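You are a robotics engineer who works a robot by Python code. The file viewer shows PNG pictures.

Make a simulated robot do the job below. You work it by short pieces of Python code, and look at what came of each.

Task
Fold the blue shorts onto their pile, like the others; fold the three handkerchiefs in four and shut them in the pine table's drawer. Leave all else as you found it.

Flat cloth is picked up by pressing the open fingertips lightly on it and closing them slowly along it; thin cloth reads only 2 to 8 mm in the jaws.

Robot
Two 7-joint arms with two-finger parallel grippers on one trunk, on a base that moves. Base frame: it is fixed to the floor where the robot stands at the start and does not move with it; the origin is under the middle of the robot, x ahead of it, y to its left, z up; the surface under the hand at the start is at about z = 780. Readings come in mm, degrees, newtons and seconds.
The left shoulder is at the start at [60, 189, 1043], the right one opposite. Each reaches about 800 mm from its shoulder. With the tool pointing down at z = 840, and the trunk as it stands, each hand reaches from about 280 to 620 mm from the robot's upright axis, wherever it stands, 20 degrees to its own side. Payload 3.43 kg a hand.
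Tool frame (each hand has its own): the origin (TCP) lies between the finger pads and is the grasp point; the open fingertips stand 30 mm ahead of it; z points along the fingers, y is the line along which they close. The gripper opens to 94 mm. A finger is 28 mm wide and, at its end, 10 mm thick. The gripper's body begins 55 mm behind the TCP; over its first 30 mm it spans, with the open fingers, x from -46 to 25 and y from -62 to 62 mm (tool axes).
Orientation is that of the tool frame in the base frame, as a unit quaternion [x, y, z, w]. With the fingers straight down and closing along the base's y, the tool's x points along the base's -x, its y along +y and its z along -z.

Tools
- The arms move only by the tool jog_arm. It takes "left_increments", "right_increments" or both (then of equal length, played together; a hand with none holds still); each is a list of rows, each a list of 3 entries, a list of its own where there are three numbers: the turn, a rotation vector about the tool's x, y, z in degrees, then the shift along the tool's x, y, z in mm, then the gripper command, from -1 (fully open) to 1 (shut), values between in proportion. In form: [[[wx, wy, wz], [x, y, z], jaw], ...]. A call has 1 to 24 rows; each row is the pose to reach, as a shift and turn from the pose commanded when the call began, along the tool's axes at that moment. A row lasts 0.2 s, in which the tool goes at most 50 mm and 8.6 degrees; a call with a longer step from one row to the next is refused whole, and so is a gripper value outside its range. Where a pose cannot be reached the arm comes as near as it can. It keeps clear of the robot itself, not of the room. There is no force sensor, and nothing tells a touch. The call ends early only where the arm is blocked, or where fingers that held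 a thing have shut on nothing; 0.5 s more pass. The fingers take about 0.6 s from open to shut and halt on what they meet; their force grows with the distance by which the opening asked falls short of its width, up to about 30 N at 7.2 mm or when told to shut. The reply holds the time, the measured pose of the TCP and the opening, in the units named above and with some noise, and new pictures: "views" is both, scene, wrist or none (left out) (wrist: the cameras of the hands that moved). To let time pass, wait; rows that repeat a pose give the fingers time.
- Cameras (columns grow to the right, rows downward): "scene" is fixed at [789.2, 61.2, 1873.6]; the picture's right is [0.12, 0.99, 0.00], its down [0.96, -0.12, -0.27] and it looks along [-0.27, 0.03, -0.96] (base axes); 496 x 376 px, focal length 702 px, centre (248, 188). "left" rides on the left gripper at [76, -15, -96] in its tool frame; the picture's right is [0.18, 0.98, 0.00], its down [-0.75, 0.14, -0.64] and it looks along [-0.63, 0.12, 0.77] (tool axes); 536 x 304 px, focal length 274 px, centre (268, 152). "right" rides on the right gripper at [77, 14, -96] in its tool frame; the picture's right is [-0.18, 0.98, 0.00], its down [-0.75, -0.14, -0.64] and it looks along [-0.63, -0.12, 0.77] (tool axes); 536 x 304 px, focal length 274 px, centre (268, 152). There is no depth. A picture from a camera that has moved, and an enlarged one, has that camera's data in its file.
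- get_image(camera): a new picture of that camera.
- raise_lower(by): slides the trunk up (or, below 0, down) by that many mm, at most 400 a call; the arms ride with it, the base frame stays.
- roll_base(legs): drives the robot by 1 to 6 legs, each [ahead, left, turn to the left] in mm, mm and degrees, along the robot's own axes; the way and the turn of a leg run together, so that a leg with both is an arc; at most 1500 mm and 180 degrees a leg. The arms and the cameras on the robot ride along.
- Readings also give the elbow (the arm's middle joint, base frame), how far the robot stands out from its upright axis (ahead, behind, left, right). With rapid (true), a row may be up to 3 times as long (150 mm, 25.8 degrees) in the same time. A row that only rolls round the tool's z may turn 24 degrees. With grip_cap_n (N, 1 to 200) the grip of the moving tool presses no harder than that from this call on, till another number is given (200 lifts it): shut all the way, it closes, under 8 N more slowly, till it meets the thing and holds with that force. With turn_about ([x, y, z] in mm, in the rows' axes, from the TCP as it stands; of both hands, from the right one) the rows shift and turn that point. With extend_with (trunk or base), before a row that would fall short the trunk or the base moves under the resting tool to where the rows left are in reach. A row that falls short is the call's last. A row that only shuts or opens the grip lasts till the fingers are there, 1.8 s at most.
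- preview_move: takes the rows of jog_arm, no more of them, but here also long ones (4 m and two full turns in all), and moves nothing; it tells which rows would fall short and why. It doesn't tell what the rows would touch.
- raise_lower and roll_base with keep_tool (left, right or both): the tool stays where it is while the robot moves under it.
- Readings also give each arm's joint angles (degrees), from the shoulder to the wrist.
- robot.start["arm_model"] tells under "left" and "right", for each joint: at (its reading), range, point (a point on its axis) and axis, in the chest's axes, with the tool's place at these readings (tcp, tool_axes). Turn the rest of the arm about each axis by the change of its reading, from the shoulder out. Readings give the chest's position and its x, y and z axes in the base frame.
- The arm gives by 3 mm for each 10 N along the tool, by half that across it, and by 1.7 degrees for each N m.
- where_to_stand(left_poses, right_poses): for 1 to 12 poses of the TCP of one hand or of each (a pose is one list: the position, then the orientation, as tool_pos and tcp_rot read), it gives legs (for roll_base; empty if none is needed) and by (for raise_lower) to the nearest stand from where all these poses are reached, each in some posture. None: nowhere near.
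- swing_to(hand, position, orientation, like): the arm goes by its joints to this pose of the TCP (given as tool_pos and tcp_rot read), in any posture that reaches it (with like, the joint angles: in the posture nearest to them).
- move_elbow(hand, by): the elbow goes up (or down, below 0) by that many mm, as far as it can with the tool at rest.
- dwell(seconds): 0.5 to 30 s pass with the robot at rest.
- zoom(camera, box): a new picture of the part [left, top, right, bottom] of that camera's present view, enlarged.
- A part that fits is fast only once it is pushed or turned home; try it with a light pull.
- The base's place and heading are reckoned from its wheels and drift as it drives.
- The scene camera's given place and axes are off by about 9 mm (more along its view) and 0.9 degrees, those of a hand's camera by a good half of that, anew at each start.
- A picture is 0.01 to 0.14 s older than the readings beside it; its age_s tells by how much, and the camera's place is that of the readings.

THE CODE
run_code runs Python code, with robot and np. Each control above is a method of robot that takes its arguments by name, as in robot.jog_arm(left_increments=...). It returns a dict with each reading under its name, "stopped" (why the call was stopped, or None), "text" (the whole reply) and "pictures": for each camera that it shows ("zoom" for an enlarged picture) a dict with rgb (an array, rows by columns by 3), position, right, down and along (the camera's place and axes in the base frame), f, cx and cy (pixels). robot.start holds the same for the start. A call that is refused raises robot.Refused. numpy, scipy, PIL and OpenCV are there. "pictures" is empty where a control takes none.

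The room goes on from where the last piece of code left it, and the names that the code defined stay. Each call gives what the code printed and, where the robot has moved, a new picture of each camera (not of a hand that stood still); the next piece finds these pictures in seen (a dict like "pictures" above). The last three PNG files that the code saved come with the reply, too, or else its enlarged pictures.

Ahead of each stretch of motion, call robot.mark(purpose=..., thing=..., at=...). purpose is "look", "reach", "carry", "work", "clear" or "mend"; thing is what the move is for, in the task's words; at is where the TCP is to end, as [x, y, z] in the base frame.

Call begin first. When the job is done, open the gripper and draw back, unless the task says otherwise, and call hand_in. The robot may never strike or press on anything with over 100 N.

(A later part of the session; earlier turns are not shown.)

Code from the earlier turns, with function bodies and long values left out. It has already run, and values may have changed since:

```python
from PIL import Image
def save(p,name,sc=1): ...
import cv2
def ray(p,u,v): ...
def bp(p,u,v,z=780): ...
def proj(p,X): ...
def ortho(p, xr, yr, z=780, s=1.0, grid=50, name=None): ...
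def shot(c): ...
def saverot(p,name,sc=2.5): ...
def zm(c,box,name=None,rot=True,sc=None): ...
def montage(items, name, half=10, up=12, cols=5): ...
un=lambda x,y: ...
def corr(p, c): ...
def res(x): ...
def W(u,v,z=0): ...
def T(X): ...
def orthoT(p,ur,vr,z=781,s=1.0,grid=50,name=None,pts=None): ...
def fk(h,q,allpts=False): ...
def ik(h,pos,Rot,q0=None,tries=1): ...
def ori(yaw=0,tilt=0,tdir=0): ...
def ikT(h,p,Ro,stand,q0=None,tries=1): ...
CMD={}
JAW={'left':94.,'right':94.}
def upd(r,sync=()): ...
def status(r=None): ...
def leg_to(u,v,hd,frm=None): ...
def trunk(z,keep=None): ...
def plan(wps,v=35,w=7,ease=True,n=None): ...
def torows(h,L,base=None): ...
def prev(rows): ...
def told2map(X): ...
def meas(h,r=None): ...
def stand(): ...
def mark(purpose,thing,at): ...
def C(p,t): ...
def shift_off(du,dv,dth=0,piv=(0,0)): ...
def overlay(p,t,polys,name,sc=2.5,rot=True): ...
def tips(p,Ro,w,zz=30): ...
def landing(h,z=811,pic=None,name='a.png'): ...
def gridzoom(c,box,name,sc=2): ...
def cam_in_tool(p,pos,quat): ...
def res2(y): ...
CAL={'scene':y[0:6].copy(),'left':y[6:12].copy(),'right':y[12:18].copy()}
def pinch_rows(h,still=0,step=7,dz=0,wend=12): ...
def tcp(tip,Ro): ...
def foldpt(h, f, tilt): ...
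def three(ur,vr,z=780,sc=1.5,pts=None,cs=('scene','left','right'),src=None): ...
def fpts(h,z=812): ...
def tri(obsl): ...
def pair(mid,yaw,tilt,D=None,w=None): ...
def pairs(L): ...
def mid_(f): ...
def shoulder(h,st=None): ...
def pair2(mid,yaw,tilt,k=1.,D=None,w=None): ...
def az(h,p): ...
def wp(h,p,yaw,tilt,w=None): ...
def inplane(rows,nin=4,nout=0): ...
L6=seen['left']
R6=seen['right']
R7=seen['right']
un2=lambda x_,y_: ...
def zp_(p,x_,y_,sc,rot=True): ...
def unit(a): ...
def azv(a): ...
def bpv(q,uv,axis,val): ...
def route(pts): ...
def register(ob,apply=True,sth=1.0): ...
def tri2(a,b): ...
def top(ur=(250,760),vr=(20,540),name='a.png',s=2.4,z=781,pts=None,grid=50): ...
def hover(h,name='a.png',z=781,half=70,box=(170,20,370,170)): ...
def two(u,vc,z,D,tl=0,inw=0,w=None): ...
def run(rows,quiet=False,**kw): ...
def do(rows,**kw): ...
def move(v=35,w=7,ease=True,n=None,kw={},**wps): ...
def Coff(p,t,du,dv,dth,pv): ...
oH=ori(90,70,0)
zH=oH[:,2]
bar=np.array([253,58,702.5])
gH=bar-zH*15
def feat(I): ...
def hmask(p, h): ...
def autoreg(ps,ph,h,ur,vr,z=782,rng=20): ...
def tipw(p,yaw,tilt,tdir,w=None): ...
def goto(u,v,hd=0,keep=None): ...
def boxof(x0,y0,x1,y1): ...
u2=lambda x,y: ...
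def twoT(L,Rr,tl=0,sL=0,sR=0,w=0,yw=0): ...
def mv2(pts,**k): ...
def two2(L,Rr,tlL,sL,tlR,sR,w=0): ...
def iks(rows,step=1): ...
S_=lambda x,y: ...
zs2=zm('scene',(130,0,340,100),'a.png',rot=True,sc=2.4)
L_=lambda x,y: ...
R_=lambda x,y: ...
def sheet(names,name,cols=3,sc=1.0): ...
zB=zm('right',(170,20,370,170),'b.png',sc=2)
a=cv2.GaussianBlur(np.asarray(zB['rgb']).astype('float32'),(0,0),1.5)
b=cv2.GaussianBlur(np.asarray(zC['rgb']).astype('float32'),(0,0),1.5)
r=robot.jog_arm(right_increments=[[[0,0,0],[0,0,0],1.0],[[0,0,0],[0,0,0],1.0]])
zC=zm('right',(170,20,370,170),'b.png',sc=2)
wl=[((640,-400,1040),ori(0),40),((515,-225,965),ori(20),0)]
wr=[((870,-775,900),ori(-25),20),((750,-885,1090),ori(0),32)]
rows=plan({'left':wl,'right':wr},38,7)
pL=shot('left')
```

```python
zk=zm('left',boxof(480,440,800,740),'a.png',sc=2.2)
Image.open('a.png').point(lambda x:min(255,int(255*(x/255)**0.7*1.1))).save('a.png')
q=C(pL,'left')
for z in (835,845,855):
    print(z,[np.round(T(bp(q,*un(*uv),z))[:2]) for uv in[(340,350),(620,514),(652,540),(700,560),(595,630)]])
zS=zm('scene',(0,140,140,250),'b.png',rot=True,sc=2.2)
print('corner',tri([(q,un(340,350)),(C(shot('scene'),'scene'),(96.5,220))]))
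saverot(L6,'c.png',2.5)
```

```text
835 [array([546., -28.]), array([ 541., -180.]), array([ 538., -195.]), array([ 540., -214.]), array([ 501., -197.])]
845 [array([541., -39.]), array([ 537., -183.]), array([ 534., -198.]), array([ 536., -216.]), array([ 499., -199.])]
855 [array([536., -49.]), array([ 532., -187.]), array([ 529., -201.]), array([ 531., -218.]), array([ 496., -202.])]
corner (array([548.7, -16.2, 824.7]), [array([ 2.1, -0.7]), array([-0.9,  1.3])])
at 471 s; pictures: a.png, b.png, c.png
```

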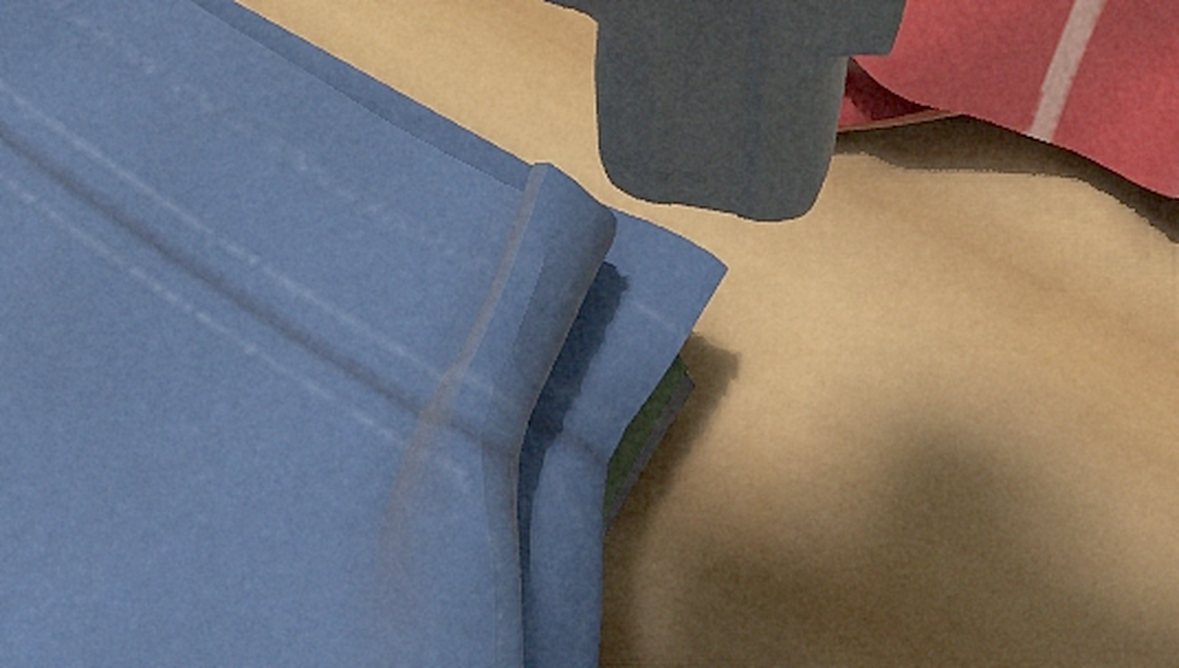

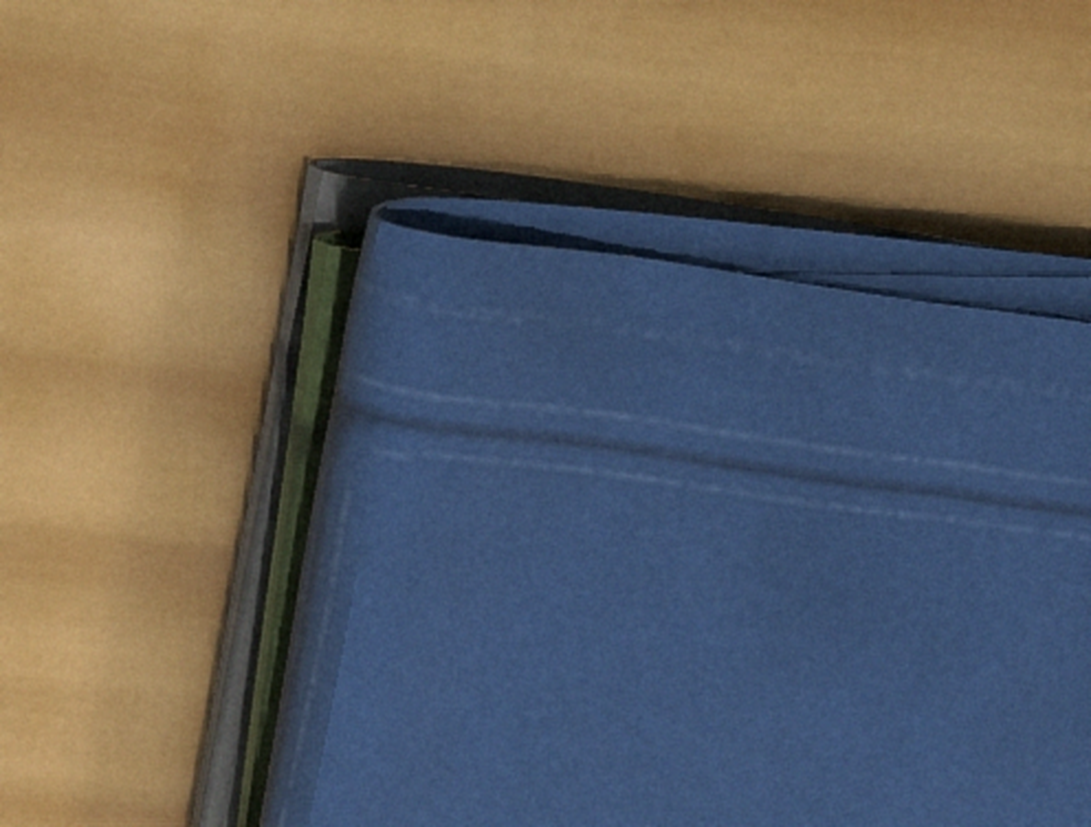

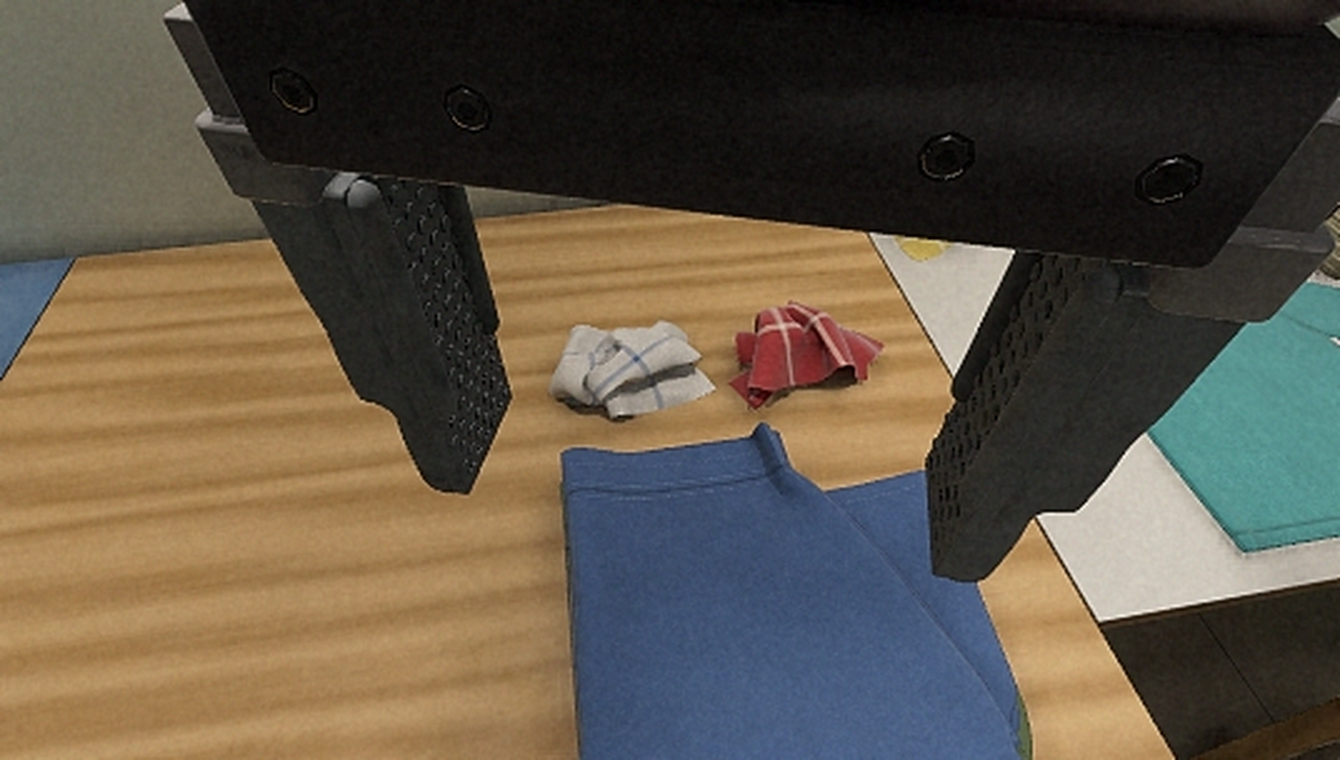

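```python
oK=ori(10)
move(v=[25,14,8],left=[(tcp((524,-176,865),oK),oK,0),(tcp((524,-178,836),oK),oK,0),(tcp((524,-200,829),oK),oK,0)])
zk2=zm('left',(150,0,390,170),'a.png',sc=2.2)
Image.open('a.png').point(lambda x:min(255,int(255*(x/255)**0.7*1.1))).save('a.png')
```

```text
10 rows: every row is in reach
t 473.1 stand [ 379.1 -717.1   -1.2 1279.3]
left [ 521.8 -200.8  857.2] err [-2.2 -0.8 -1.8] rot err 0.3 w 0.0 q [ 78.1  51.5  43.7  79.7  -1.    5.1 -65.6]
right [ 750.1 -886.3 1089.6] err [ 0.1 -1.3 -0.4] rot err 0.2 w 32.9 q [ -5.1   5.8  42.2 104.2  -0.1  27.7   4. ]
at 473 s; pictures: scene, left, a.png
```

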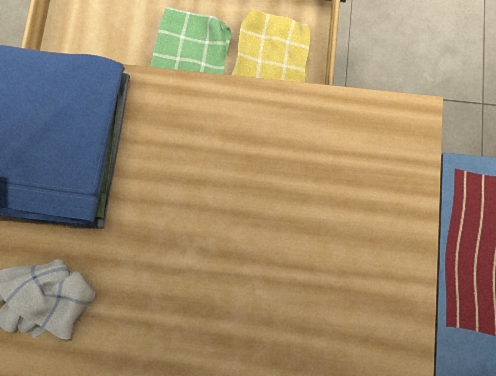

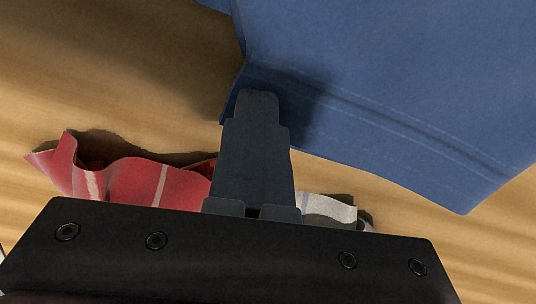

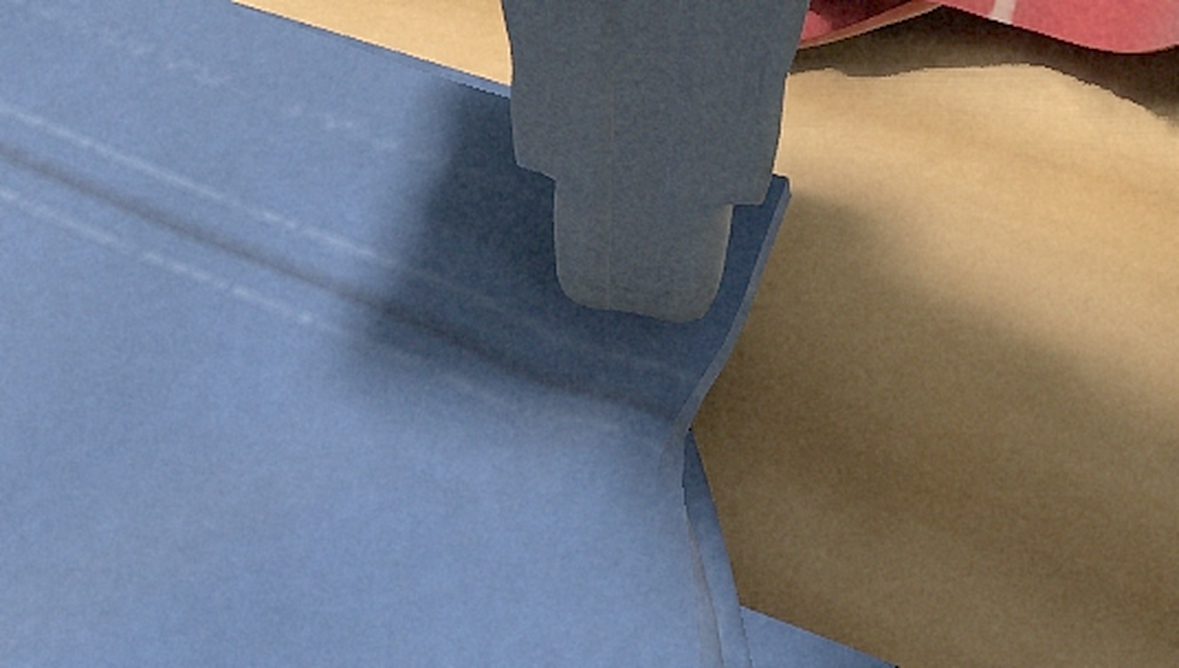

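```python
zr_a=zm('left',(10,110,240,215),'b.png',sc=2.4)
mark('clear','blue shorts',(580,-280,1010))
move(v=[16,30],left=[(tcp((524,-204,865),oK),oK,0),((585,-275,1010),ori(0),50)])
pL=shot('left');saverot(pL,'a.png',2.5)
```

```text
9 rows: every row is in reach
t 475.5 stand [ 379.1 -717.1   -1.2 1279.3]
left [ 583.7 -274.8 1007.8] err [-1.3  0.2 -2.2] rot err 0.3 w 50.0 q [ 62.9  18.6  43.6 107.4   0.4  10.4 -61.7]
right [ 750.4 -886.1 1089.6] err [ 0.4 -1.1 -0.4] rot err 0.2 w 32.9 q [ -5.1   5.8  42.2 104.2  -0.1  27.7   4.1]
at 476 s; pictures: scene, left, b.png, a.png
```

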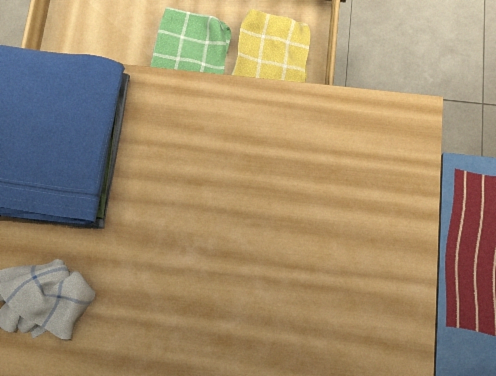

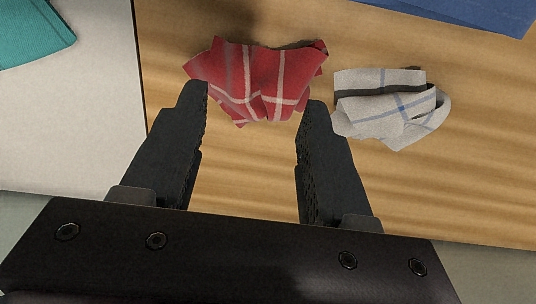

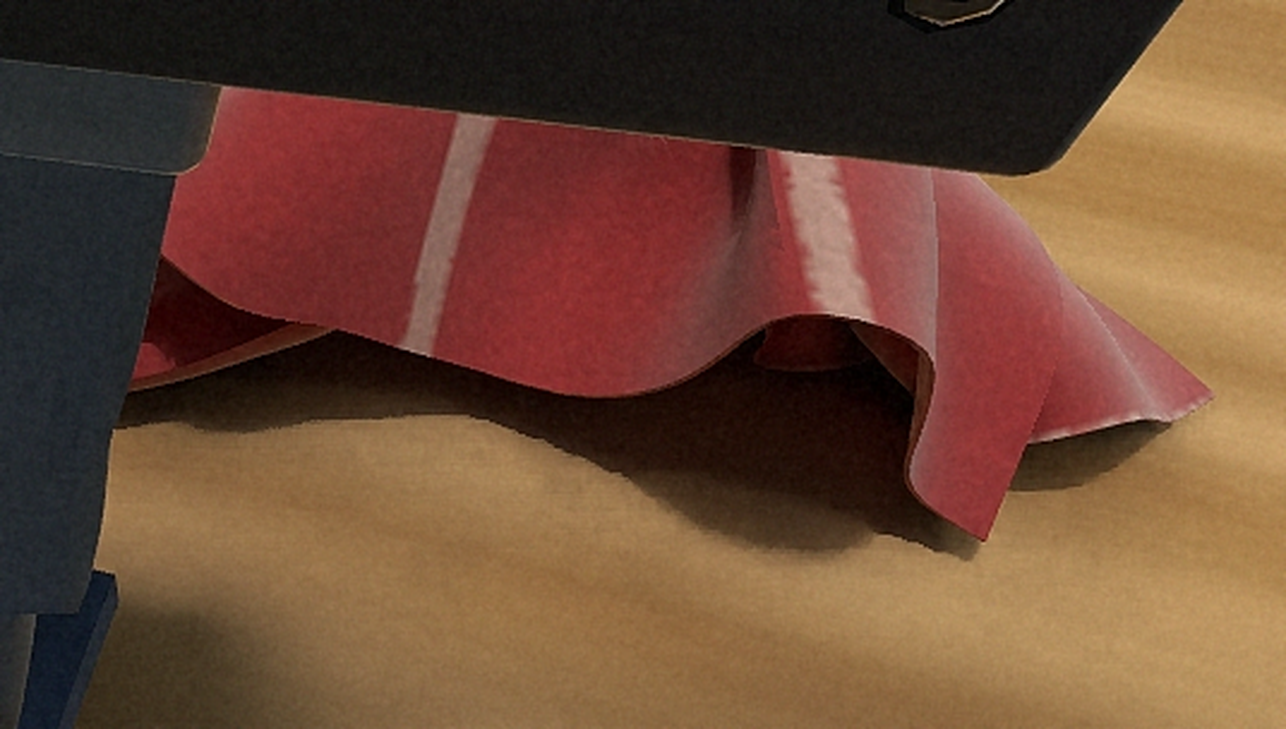

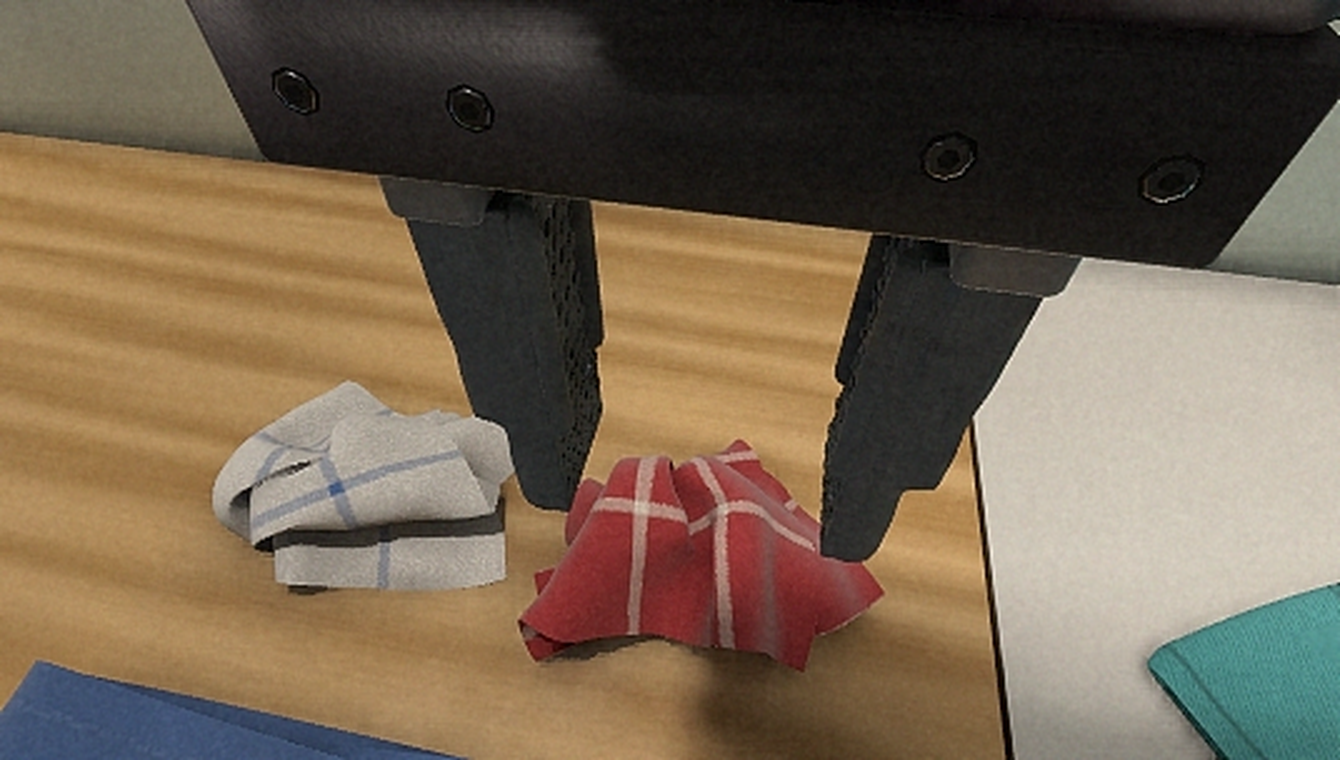

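```python
def crop(p,box,sc):
    im=Image.fromarray(np.asarray(p['rgb']).astype('uint8')).rotate(180).crop(box);return im.resize((int(im.width*sc),int(im.height*sc)),Image.LANCZOS)
I=Image.new('RGB',(1300,640))
I.paste(crop(R6,(440,80,536,185),6),(0,0));I.paste(crop(R7,(150,150,260,255),6),(620,0));I.save('a.png')
saverot(R7,'b.png',2.5)
zs=zm('scene',(0,240,130,360),'c.png',rot=True,sc=2)
```

```text
at 476 s; pictures: a.png, b.png, c.png
```

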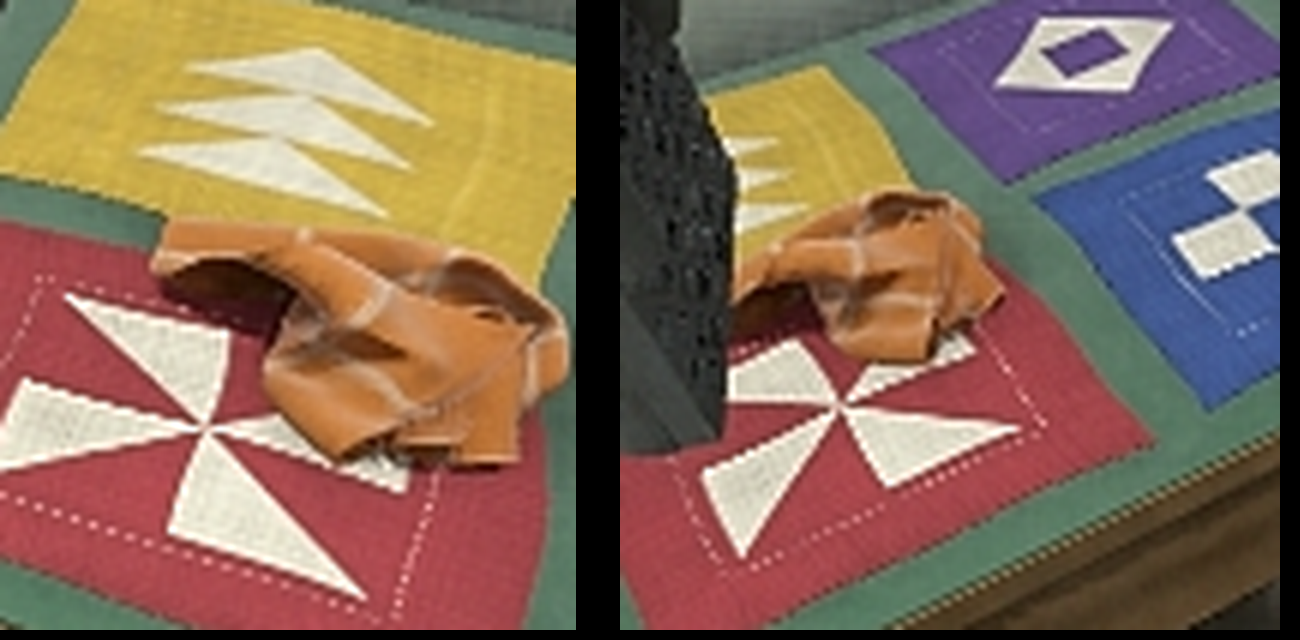

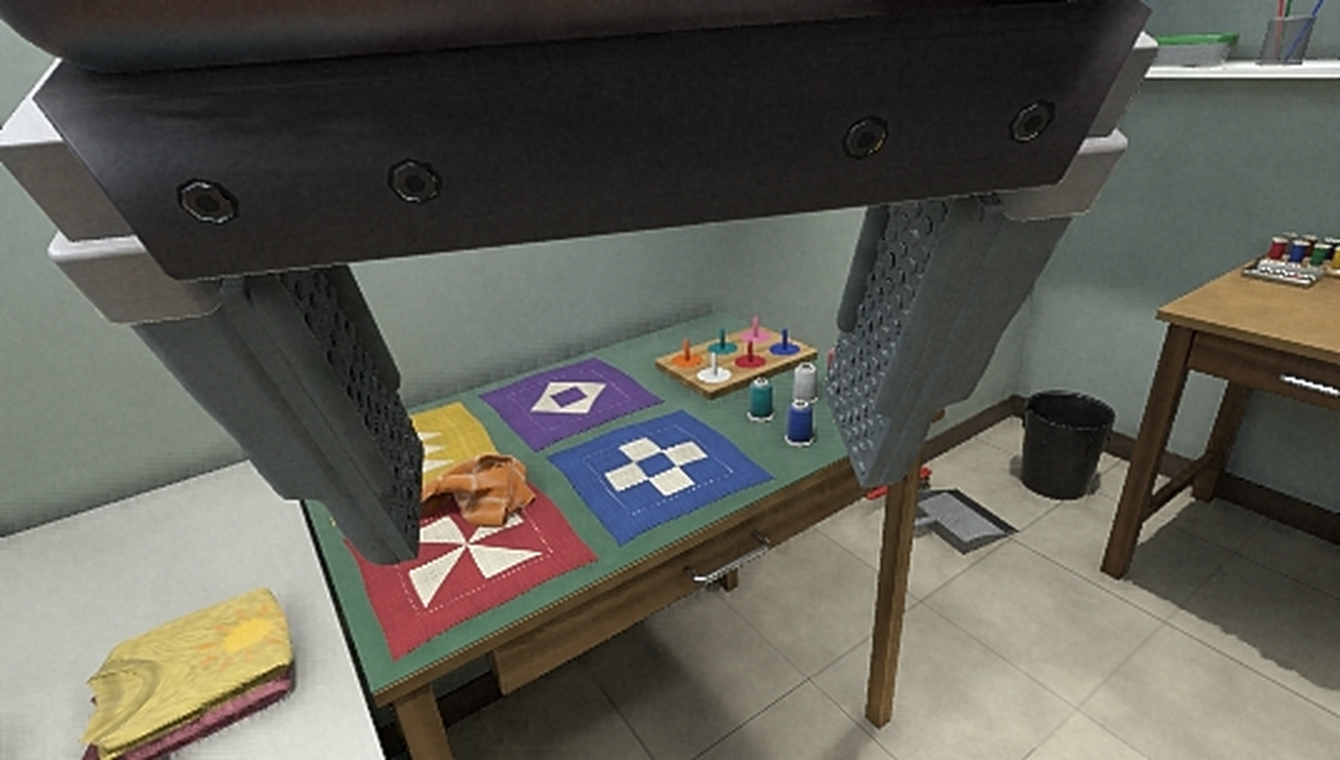

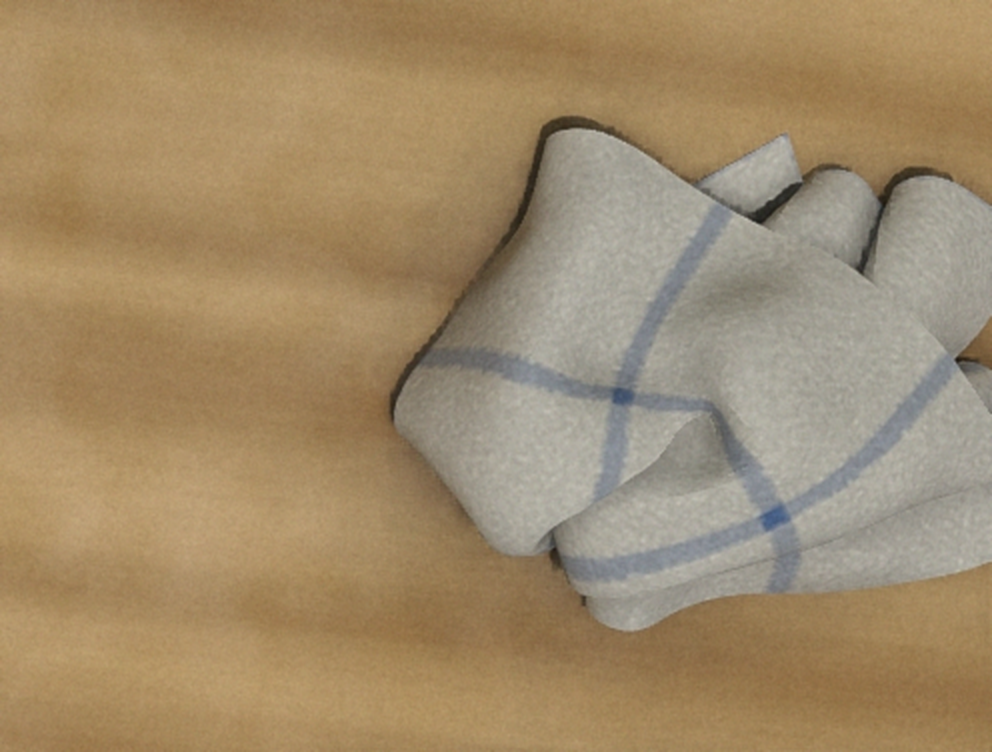

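```python
zs3=zm('scene',(130,0,340,100),'a.png',rot=True,sc=2.4)
g=lambda p:cv2.GaussianBlur(cv2.cvtColor(np.asarray(p['rgb']).astype('uint8'),cv2.COLOR_RGB2GRAY),(0,0),1)
fl=cv2.calcOpticalFlowFarneback(g(zs2),g(zs3),None,.5,2,21,5,7,1.5,0);m=np.linalg.norm(fl,axis=2)
print(zs2['f'],zs3['f'],'green',np.percentile(m[30:160,60:230],[50,95]),'yellow',np.percentile(m[35:180,260:420],[50,95]))
st=stand()
for cz in(1279,1180,1120):
  for tip,tl,td in[((175,20,725),50,115),((175,20,725),35,115),((190,-10,790),55,115)]:
    a=tipw(tip,td,tl,td);print(cz,tip,tl,[np.round(x) for x in ikT('left',a[0],a[1],(st[0],st[1],st[2],cz),q0=[110,60,40,50,0,-10,0])])
```

```text
1657.2 1657.2 green [0.1 0.3] yellow [0.2 0.5]
1279 (175, 20, 725) 50 [array([118., 124.,  -0.,  20.,  -5., -14.,   4.]), np.float64(0.0)]
1279 (175, 20, 725) 35 [array([118., 127., -12.,  20.,   4.,  10.,  -5.]), np.float64(5.0)]
1279 (190, -10, 790) 55 [array([118.,  86.,  40.,  36.,  -2., -36.,   1.]), np.float64(0.0)]
1180 (175, 20, 725) 50 [array([118.,  81.,  36.,  37.,  -3., -24.,   1.]), np.float64(0.0)]
1180 (175, 20, 725) 35 [array([118.,  84.,  19.,  45., -13.,  -3.,  12.]), np.float64(0.0)]
1180 (190, -10, 790) 55 [array([118.,  59.,  51.,  52.,  -2., -38.,   1.]), np.float64(0.0)]
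1120 (175, 20, 725) 50 [array([118.,  65.,  43.,  46.,  -3., -24.,   1.]), np.float64(0.0)]
1120 (175, 20, 725) 35 [array([118.,  64.,  45.,  33.,  11.,   4., -12.]), np.float64(0.0)]
1120 (190, -10, 790) 55 [array([118.,  46.,  53.,  61.,  -2., -36.,   1.]), np.float64(0.0)]
at 476 s; pictures: a.png
```

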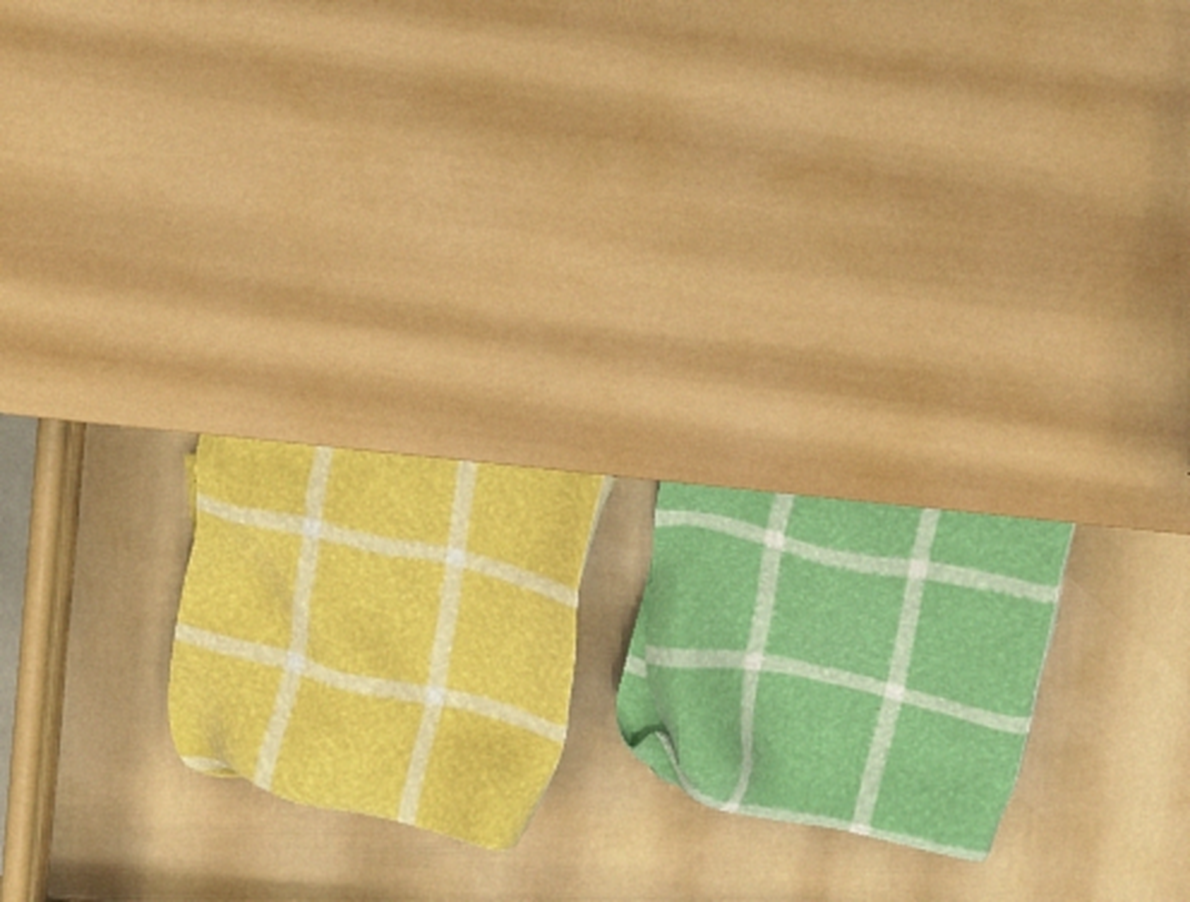

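```python
oW=ori(0);gW=np.array([868,-806,816.])
mark('mend','pink handkerchief, whole heap',gW)
move(v=[40,22],w=7,right=[((850,-815,930),oW,76),(gW,oW,76)])
zA=zm('right',(100,0,440,200),'a.png',sc=2)
run({'right':[(gW,oW,w) for w in(60,45,30,15,0,0)]})
zB=zm('right',(100,0,440,200),'b.png',sc=2)
for n in('a.png','b.png'):Image.open(n).point(lambda x:min(255,int(255*(x/255)**0.7*1.1))).save(n)
```

```text
12 rows: every row is in reach
t 478.3 stand [ 379.1 -717.1   -1.2 1279.4]
left [ 583.8 -274.8 1008. ] err [-1.2  0.2 -2. ] rot err 0.3 w 50.0 q [ 63.   18.5  43.6 107.5   0.7  10.4 -62.1]
right [ 868.7 -806.9  816.1] err [ 0.7 -0.9  0.1] rot err 0.4 w 75.8 q [-14.4  73.   31.8  50.   -0.1  25.2  12.9]
t 480.7 stand [ 379.1 -717.1   -1.2 1279.4]
left [ 583.8 -274.8 1008. ] err [-1.2  0.2 -2. ] rot err 0.3 w 50.0 q [ 63.   18.5  43.6 107.5   0.7  10.4 -62. ]
right [ 868.4 -806.7  815.9] err [ 0.4 -0.7 -0.1] rot err 0.3 w 0.0 q [-14.4  72.9  31.9  50.1   0.2  25.   12.6]
at 481 s; pictures: scene, right, a.png, b.png
```

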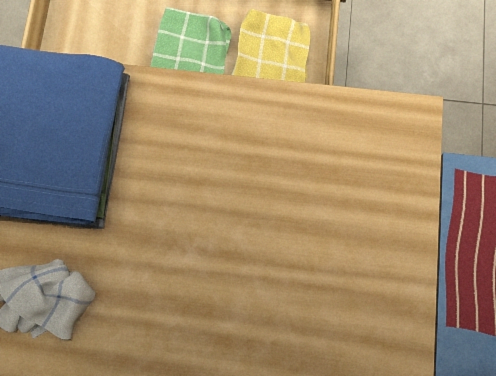

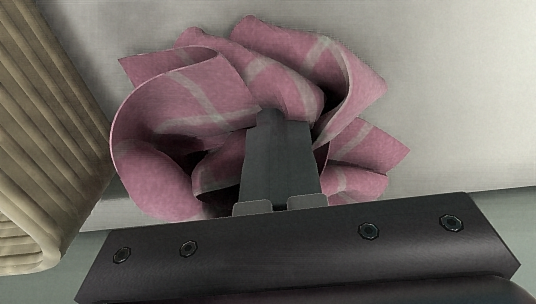

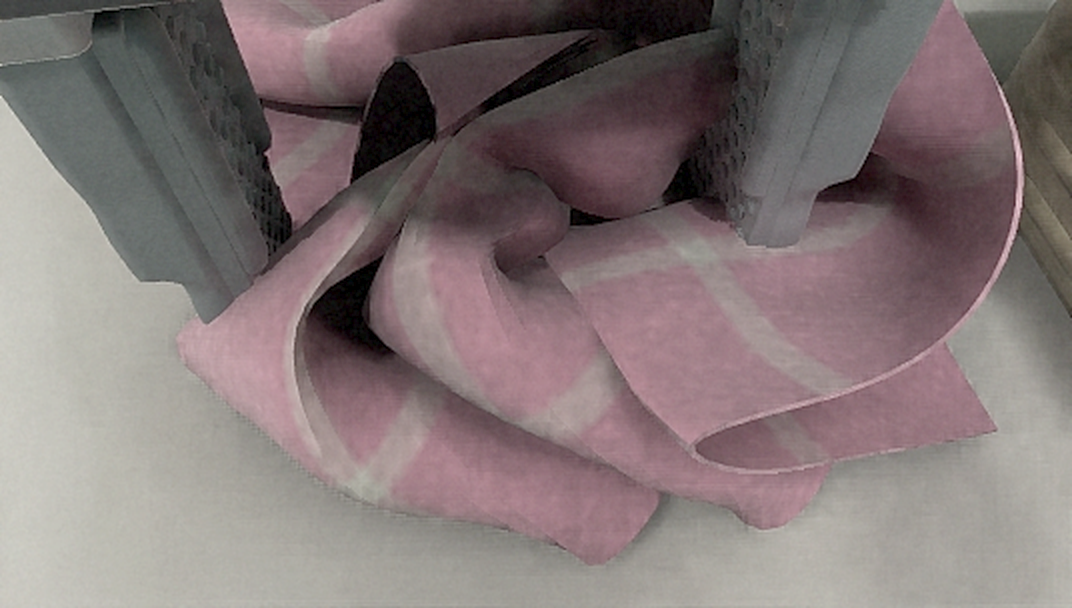

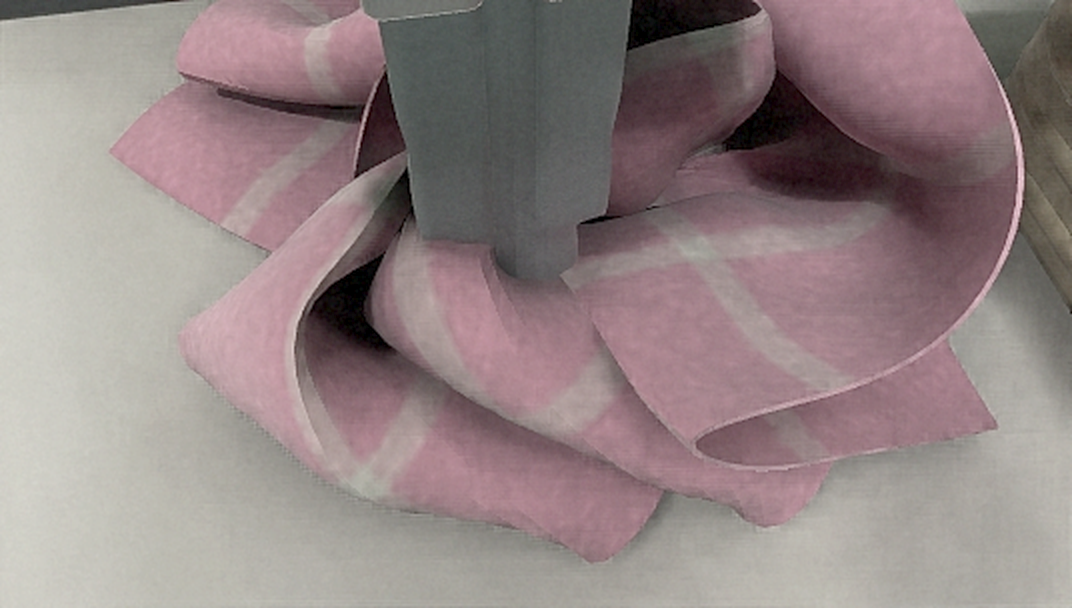

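```python
mark('clear','pink handkerchief',(750,-885,1090))
move(v=[22,38],w=7,right=[((862,-810,890),oW,10),((750,-885,1090),oW,42)],left=[((600,-320,1020),ori(0),50),((745,-580,1090),ori(0),42)])
print(bar,zH,gH)
for st in[(-430,250,0,1130),(-400,250,0,1130),(-460,250,0,1130)]:
    q=[0,40,60,90,0,-70,-90];print(st)
    for ub in(-95,-21,60,160,253):
        q,e=ikT('right',np.array([ub,58,702.5])-15*zH,oH,st,q0=q);print('  ',ub,np.round(q),round(e,1))
```

```text
13 rows: every row is in reach
t 484.3 stand [ 379.1 -717.1   -1.2 1279.3]
left [ 744.3 -578.9 1089.2] err [-0.7  1.1 -0.8] rot err 0.4 w 44.0 q [ -7.6  10.   33.1 113.1   0.7  23.8   8.5]
right [ 749.8 -886.7 1089.5] err [-0.2 -1.7 -0.5] rot err 0.3 w 41.1 q [ -5.2   5.8  42.  104.6   0.3  27.6   3.7]
[253.   58.  702.5] [ 0.9  0.  -0.3] [238.9  58.  707.6]
(-430, 250, 0, 1130)
   -95 [   2.   76.   74.   68.   -2. -107.  -92.] 0.0
   -21 [  1.  72.  67.  67.  -1. -96. -91.] 0.0
   60 [  1.  72.  58.  62.  -1. -83. -90.] 0.0
   160 [  0.  79.  45.  52.  -0. -66. -90.] 0.0
   253 [  0.  93.  27.  37.  -0. -47. -90.] 0.0
(-400, 250, 0, 1130)
   -95 [   4.   79.   76.   67.   -4. -111.  -93.] 0.0
   -21 [   1.   73.   70.   67.   -1. -101.  -91.] 0.0
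   60 [  1.  72.  62.  64.  -1. -88. -90.] 0.0
   160 [  1.  76.  50.  56.  -1. -71. -90.] 0.0
   253 [  0.  87.  34.  43.  -0. -54. -90.] 0.0
(-460, 250, 0, 1130)
   -95 [   2.   74.   71.   68.   -2. -103.  -91.] 0.0
   -21 [  1.  72.  64.  66.  -1. -91. -90.] 0.0
   60 [  1.  74.  54.  60.  -1. -78. -90.] 0.0
   160 [  0.  82.  40.  48.  -0. -60. -90.] 0.0
   253 [  0. 101.  18.  31.  -1. -39. -90.] 0.0
at 484 s; pictures: scene, right, left
```

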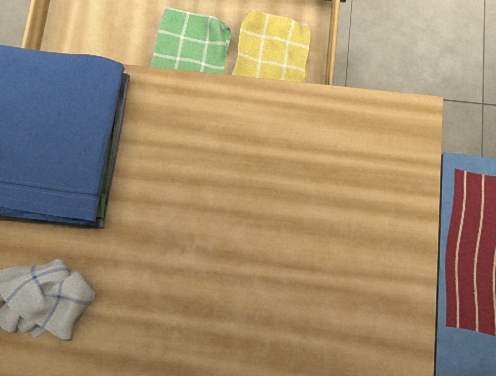

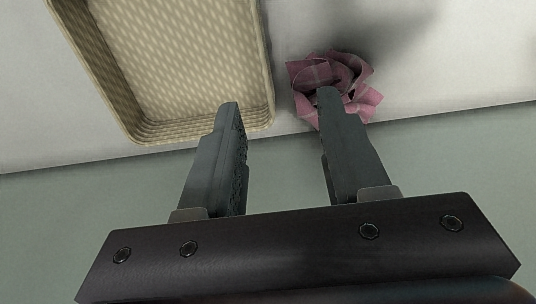

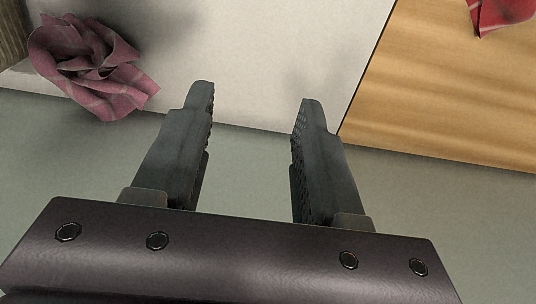

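```python
mark('look','red checked cloth',(655,-262,905))
move(v=[40,25],w=7,left=[((690,-380,1010),ori(0),30),((650,-262,905),ori(0),0)])
pL=shot('left');saverot(pL,'a.png',2.5)
pLr=pL
```

```text
14 rows: every row is in reach
t 488.1 stand [ 379.1 -717.1   -1.2 1279.5]
left [ 648.  -261.9  903.3] err [-2.   0.1 -1.7] rot err 0.2 w 0.0 q [ 54.2  43.3  41.9  88.1   0.    6.7 -53. ]
right [ 749.9 -885.2 1089.8] err [-0.1 -0.2 -0.2] rot err 0.2 w 41.1 q [ -5.2   5.9  41.9 104.5   0.4  27.7   3.6]
at 488 s; pictures: scene, left, a.png
```

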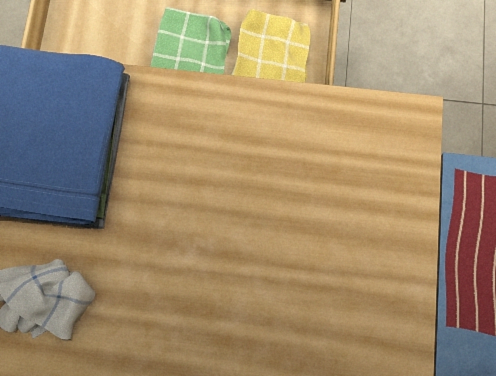

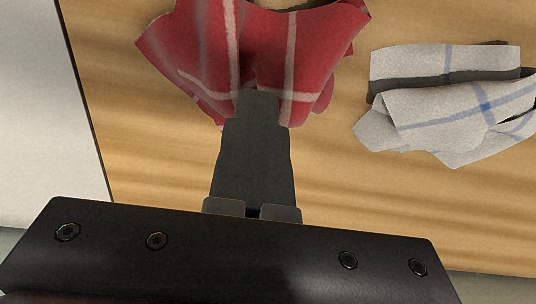

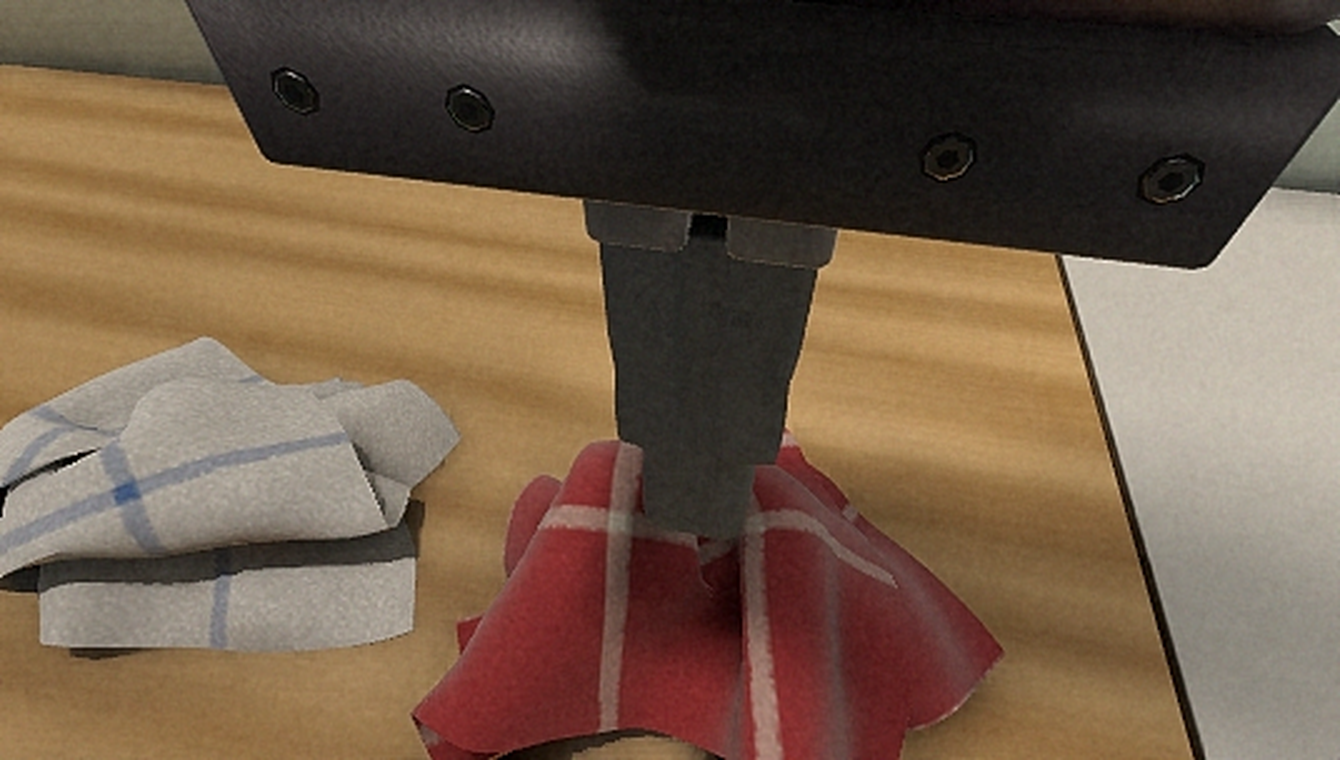

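```python
mark('look','red checked cloth',(642,-243,828))
move(v=15,left=[((642,-243,828),ori(0),0)])
pL=shot('left');saverot(pL,'a.png',2.5)
```

```text
7 rows: every row is in reach
t 489.9 stand [ 379.1 -717.1   -1.2 1279.5]
left [ 640.1 -243.3  825.7] err [-1.9 -0.3 -2.3] rot err 0.2 w 0.0 q [ 57.1  59.7  40.4  74.6   0.4   5.4 -56.3]
right [ 749.7 -885.4 1089.8] err [-0.3 -0.4 -0.2] rot err 0.2 w 41.1 q [ -5.1   5.8  42.  104.5   0.4  27.6   3.6]
at 490 s; pictures: scene, left, a.png
```

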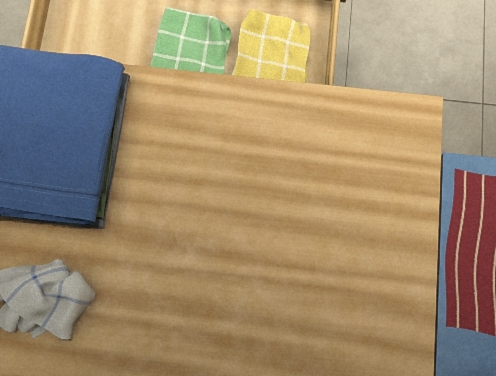

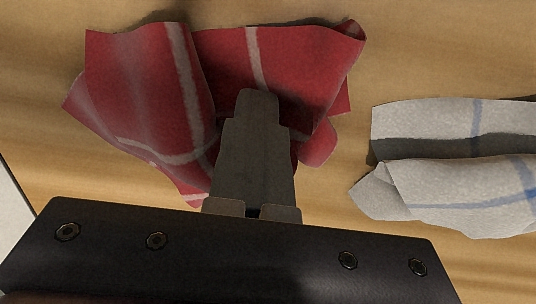

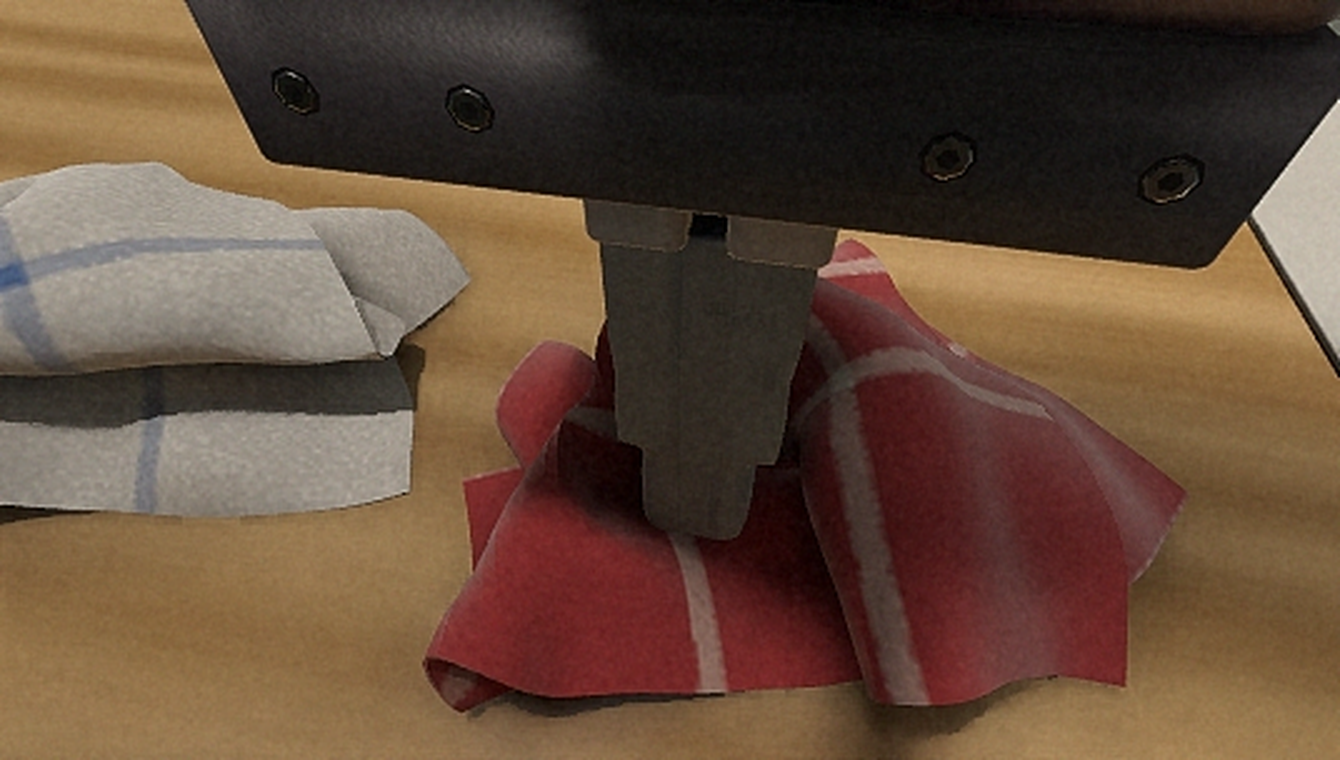

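```python
def raw(p,t): return corr(p,CAL[t])
for nm,uv,z in [('orange',(440+360/6,80+340/6),800),('orange tip',(440+155/6,80+260/6),800),('red quilt centre',(440+205/6,80+430/6),780),('pile',(1390-1072,757-608),790)]:
    print(nm,np.round(T(bp(raw(R6,'right'),536-uv[0],304-uv[1],z))))
for nm,uv,z in [('orange',(490,490),800),('T pile',(200,670),810),('green table corner',(372,697),780),('green table other',(945,410),780),('blue quilt',(660,470),780),('purple',(570,397),780),('red quilt corner',(393,660),780)]:
    print(nm,np.round(T(bp(raw(R7,'right'),*un(*uv),z))))
```

```text
orange [  164. -1186.   800.]
orange tip [  251. -1204.   800.]
red quilt centre [  208. -1114.   780.]
pile [ 582. -897.  790.]
orange [  145. -1193.   800.]
T pile [  498. -1064.   810.]
green table corner [ 362. -952.  780.]
green table other [-538. -957.  780.]
blue quilt [  -83. -1108.   780.]
purple [  -84. -1413.   780.]
red quilt corner [ 333. -987.  780.]
at 490 s; pictures: none, as the robot has not moved
```

```python
mark('look','orange checked cloth',(375,-1205,985))
wl=[((640,-246,890),ori(0),0),((650,-330,950),ori(0),0),((650,-420,960),ori(0),0)]
wr=[((700,-1050,1060),ori(-55),42),((540,-1190,1020),ori(-115),42),((375,-1205,985),ori(-168),42)]
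rows=plan({'left':wl,'right':wr},40,8);iks(rows,6);do(rows)
pR=shot('right');saverot(pR,'a.png',2.5);pL=shot('left');saverot(pL,'b.png',2.5);pRo=pR
```

```text
left [ 57.  59.  40.  75.  -0.   6. -55.] 0.0
left [ 57.  48.  41.  84.  -0.   7. -55.] 0.0
left [ 50.  34.  44.  97.  -0.   5. -48.] 0.0
left [ 38.  24.  51. 106.   1.  -1. -37.] 0.0
left [ 29.  21.  53. 110.   0.  -4. -28.] 0.0
right [ -3.   6.  42. 104.  -0.  27.   6.] 0.0
right [ 25.   7.  45. 105.  -0.  22.  25.] 0.0
right [ 57.  12.  48. 102.  -0.  18.  39.] 0.0
right [ 85.  16.  51. 101.  -0.  12.  58.] 0.0
right [100.  20.  51.  97.  -0.  12.  67.] 0.0
23 rows: every row is in reach
t 496.1 stand [ 379.1 -717.1   -1.2 1275.5]
left [ 649.  -419.5  958.6] err [-1.   0.5 -1.4] rot err 0.2 w 0.0 q [ 30.1  16.7  58.3 106.9  -3.6  -1.8 -25.2]
right [  374.8 -1206.5   982.6] err [-0.2 -1.5 -2.4] rot err 0.3 w 41.1 q [100.4  21.9  47.1 100.2   0.9  10.8  65.3]
at 496 s; pictures: scene, right, left, a.png, b.png
```

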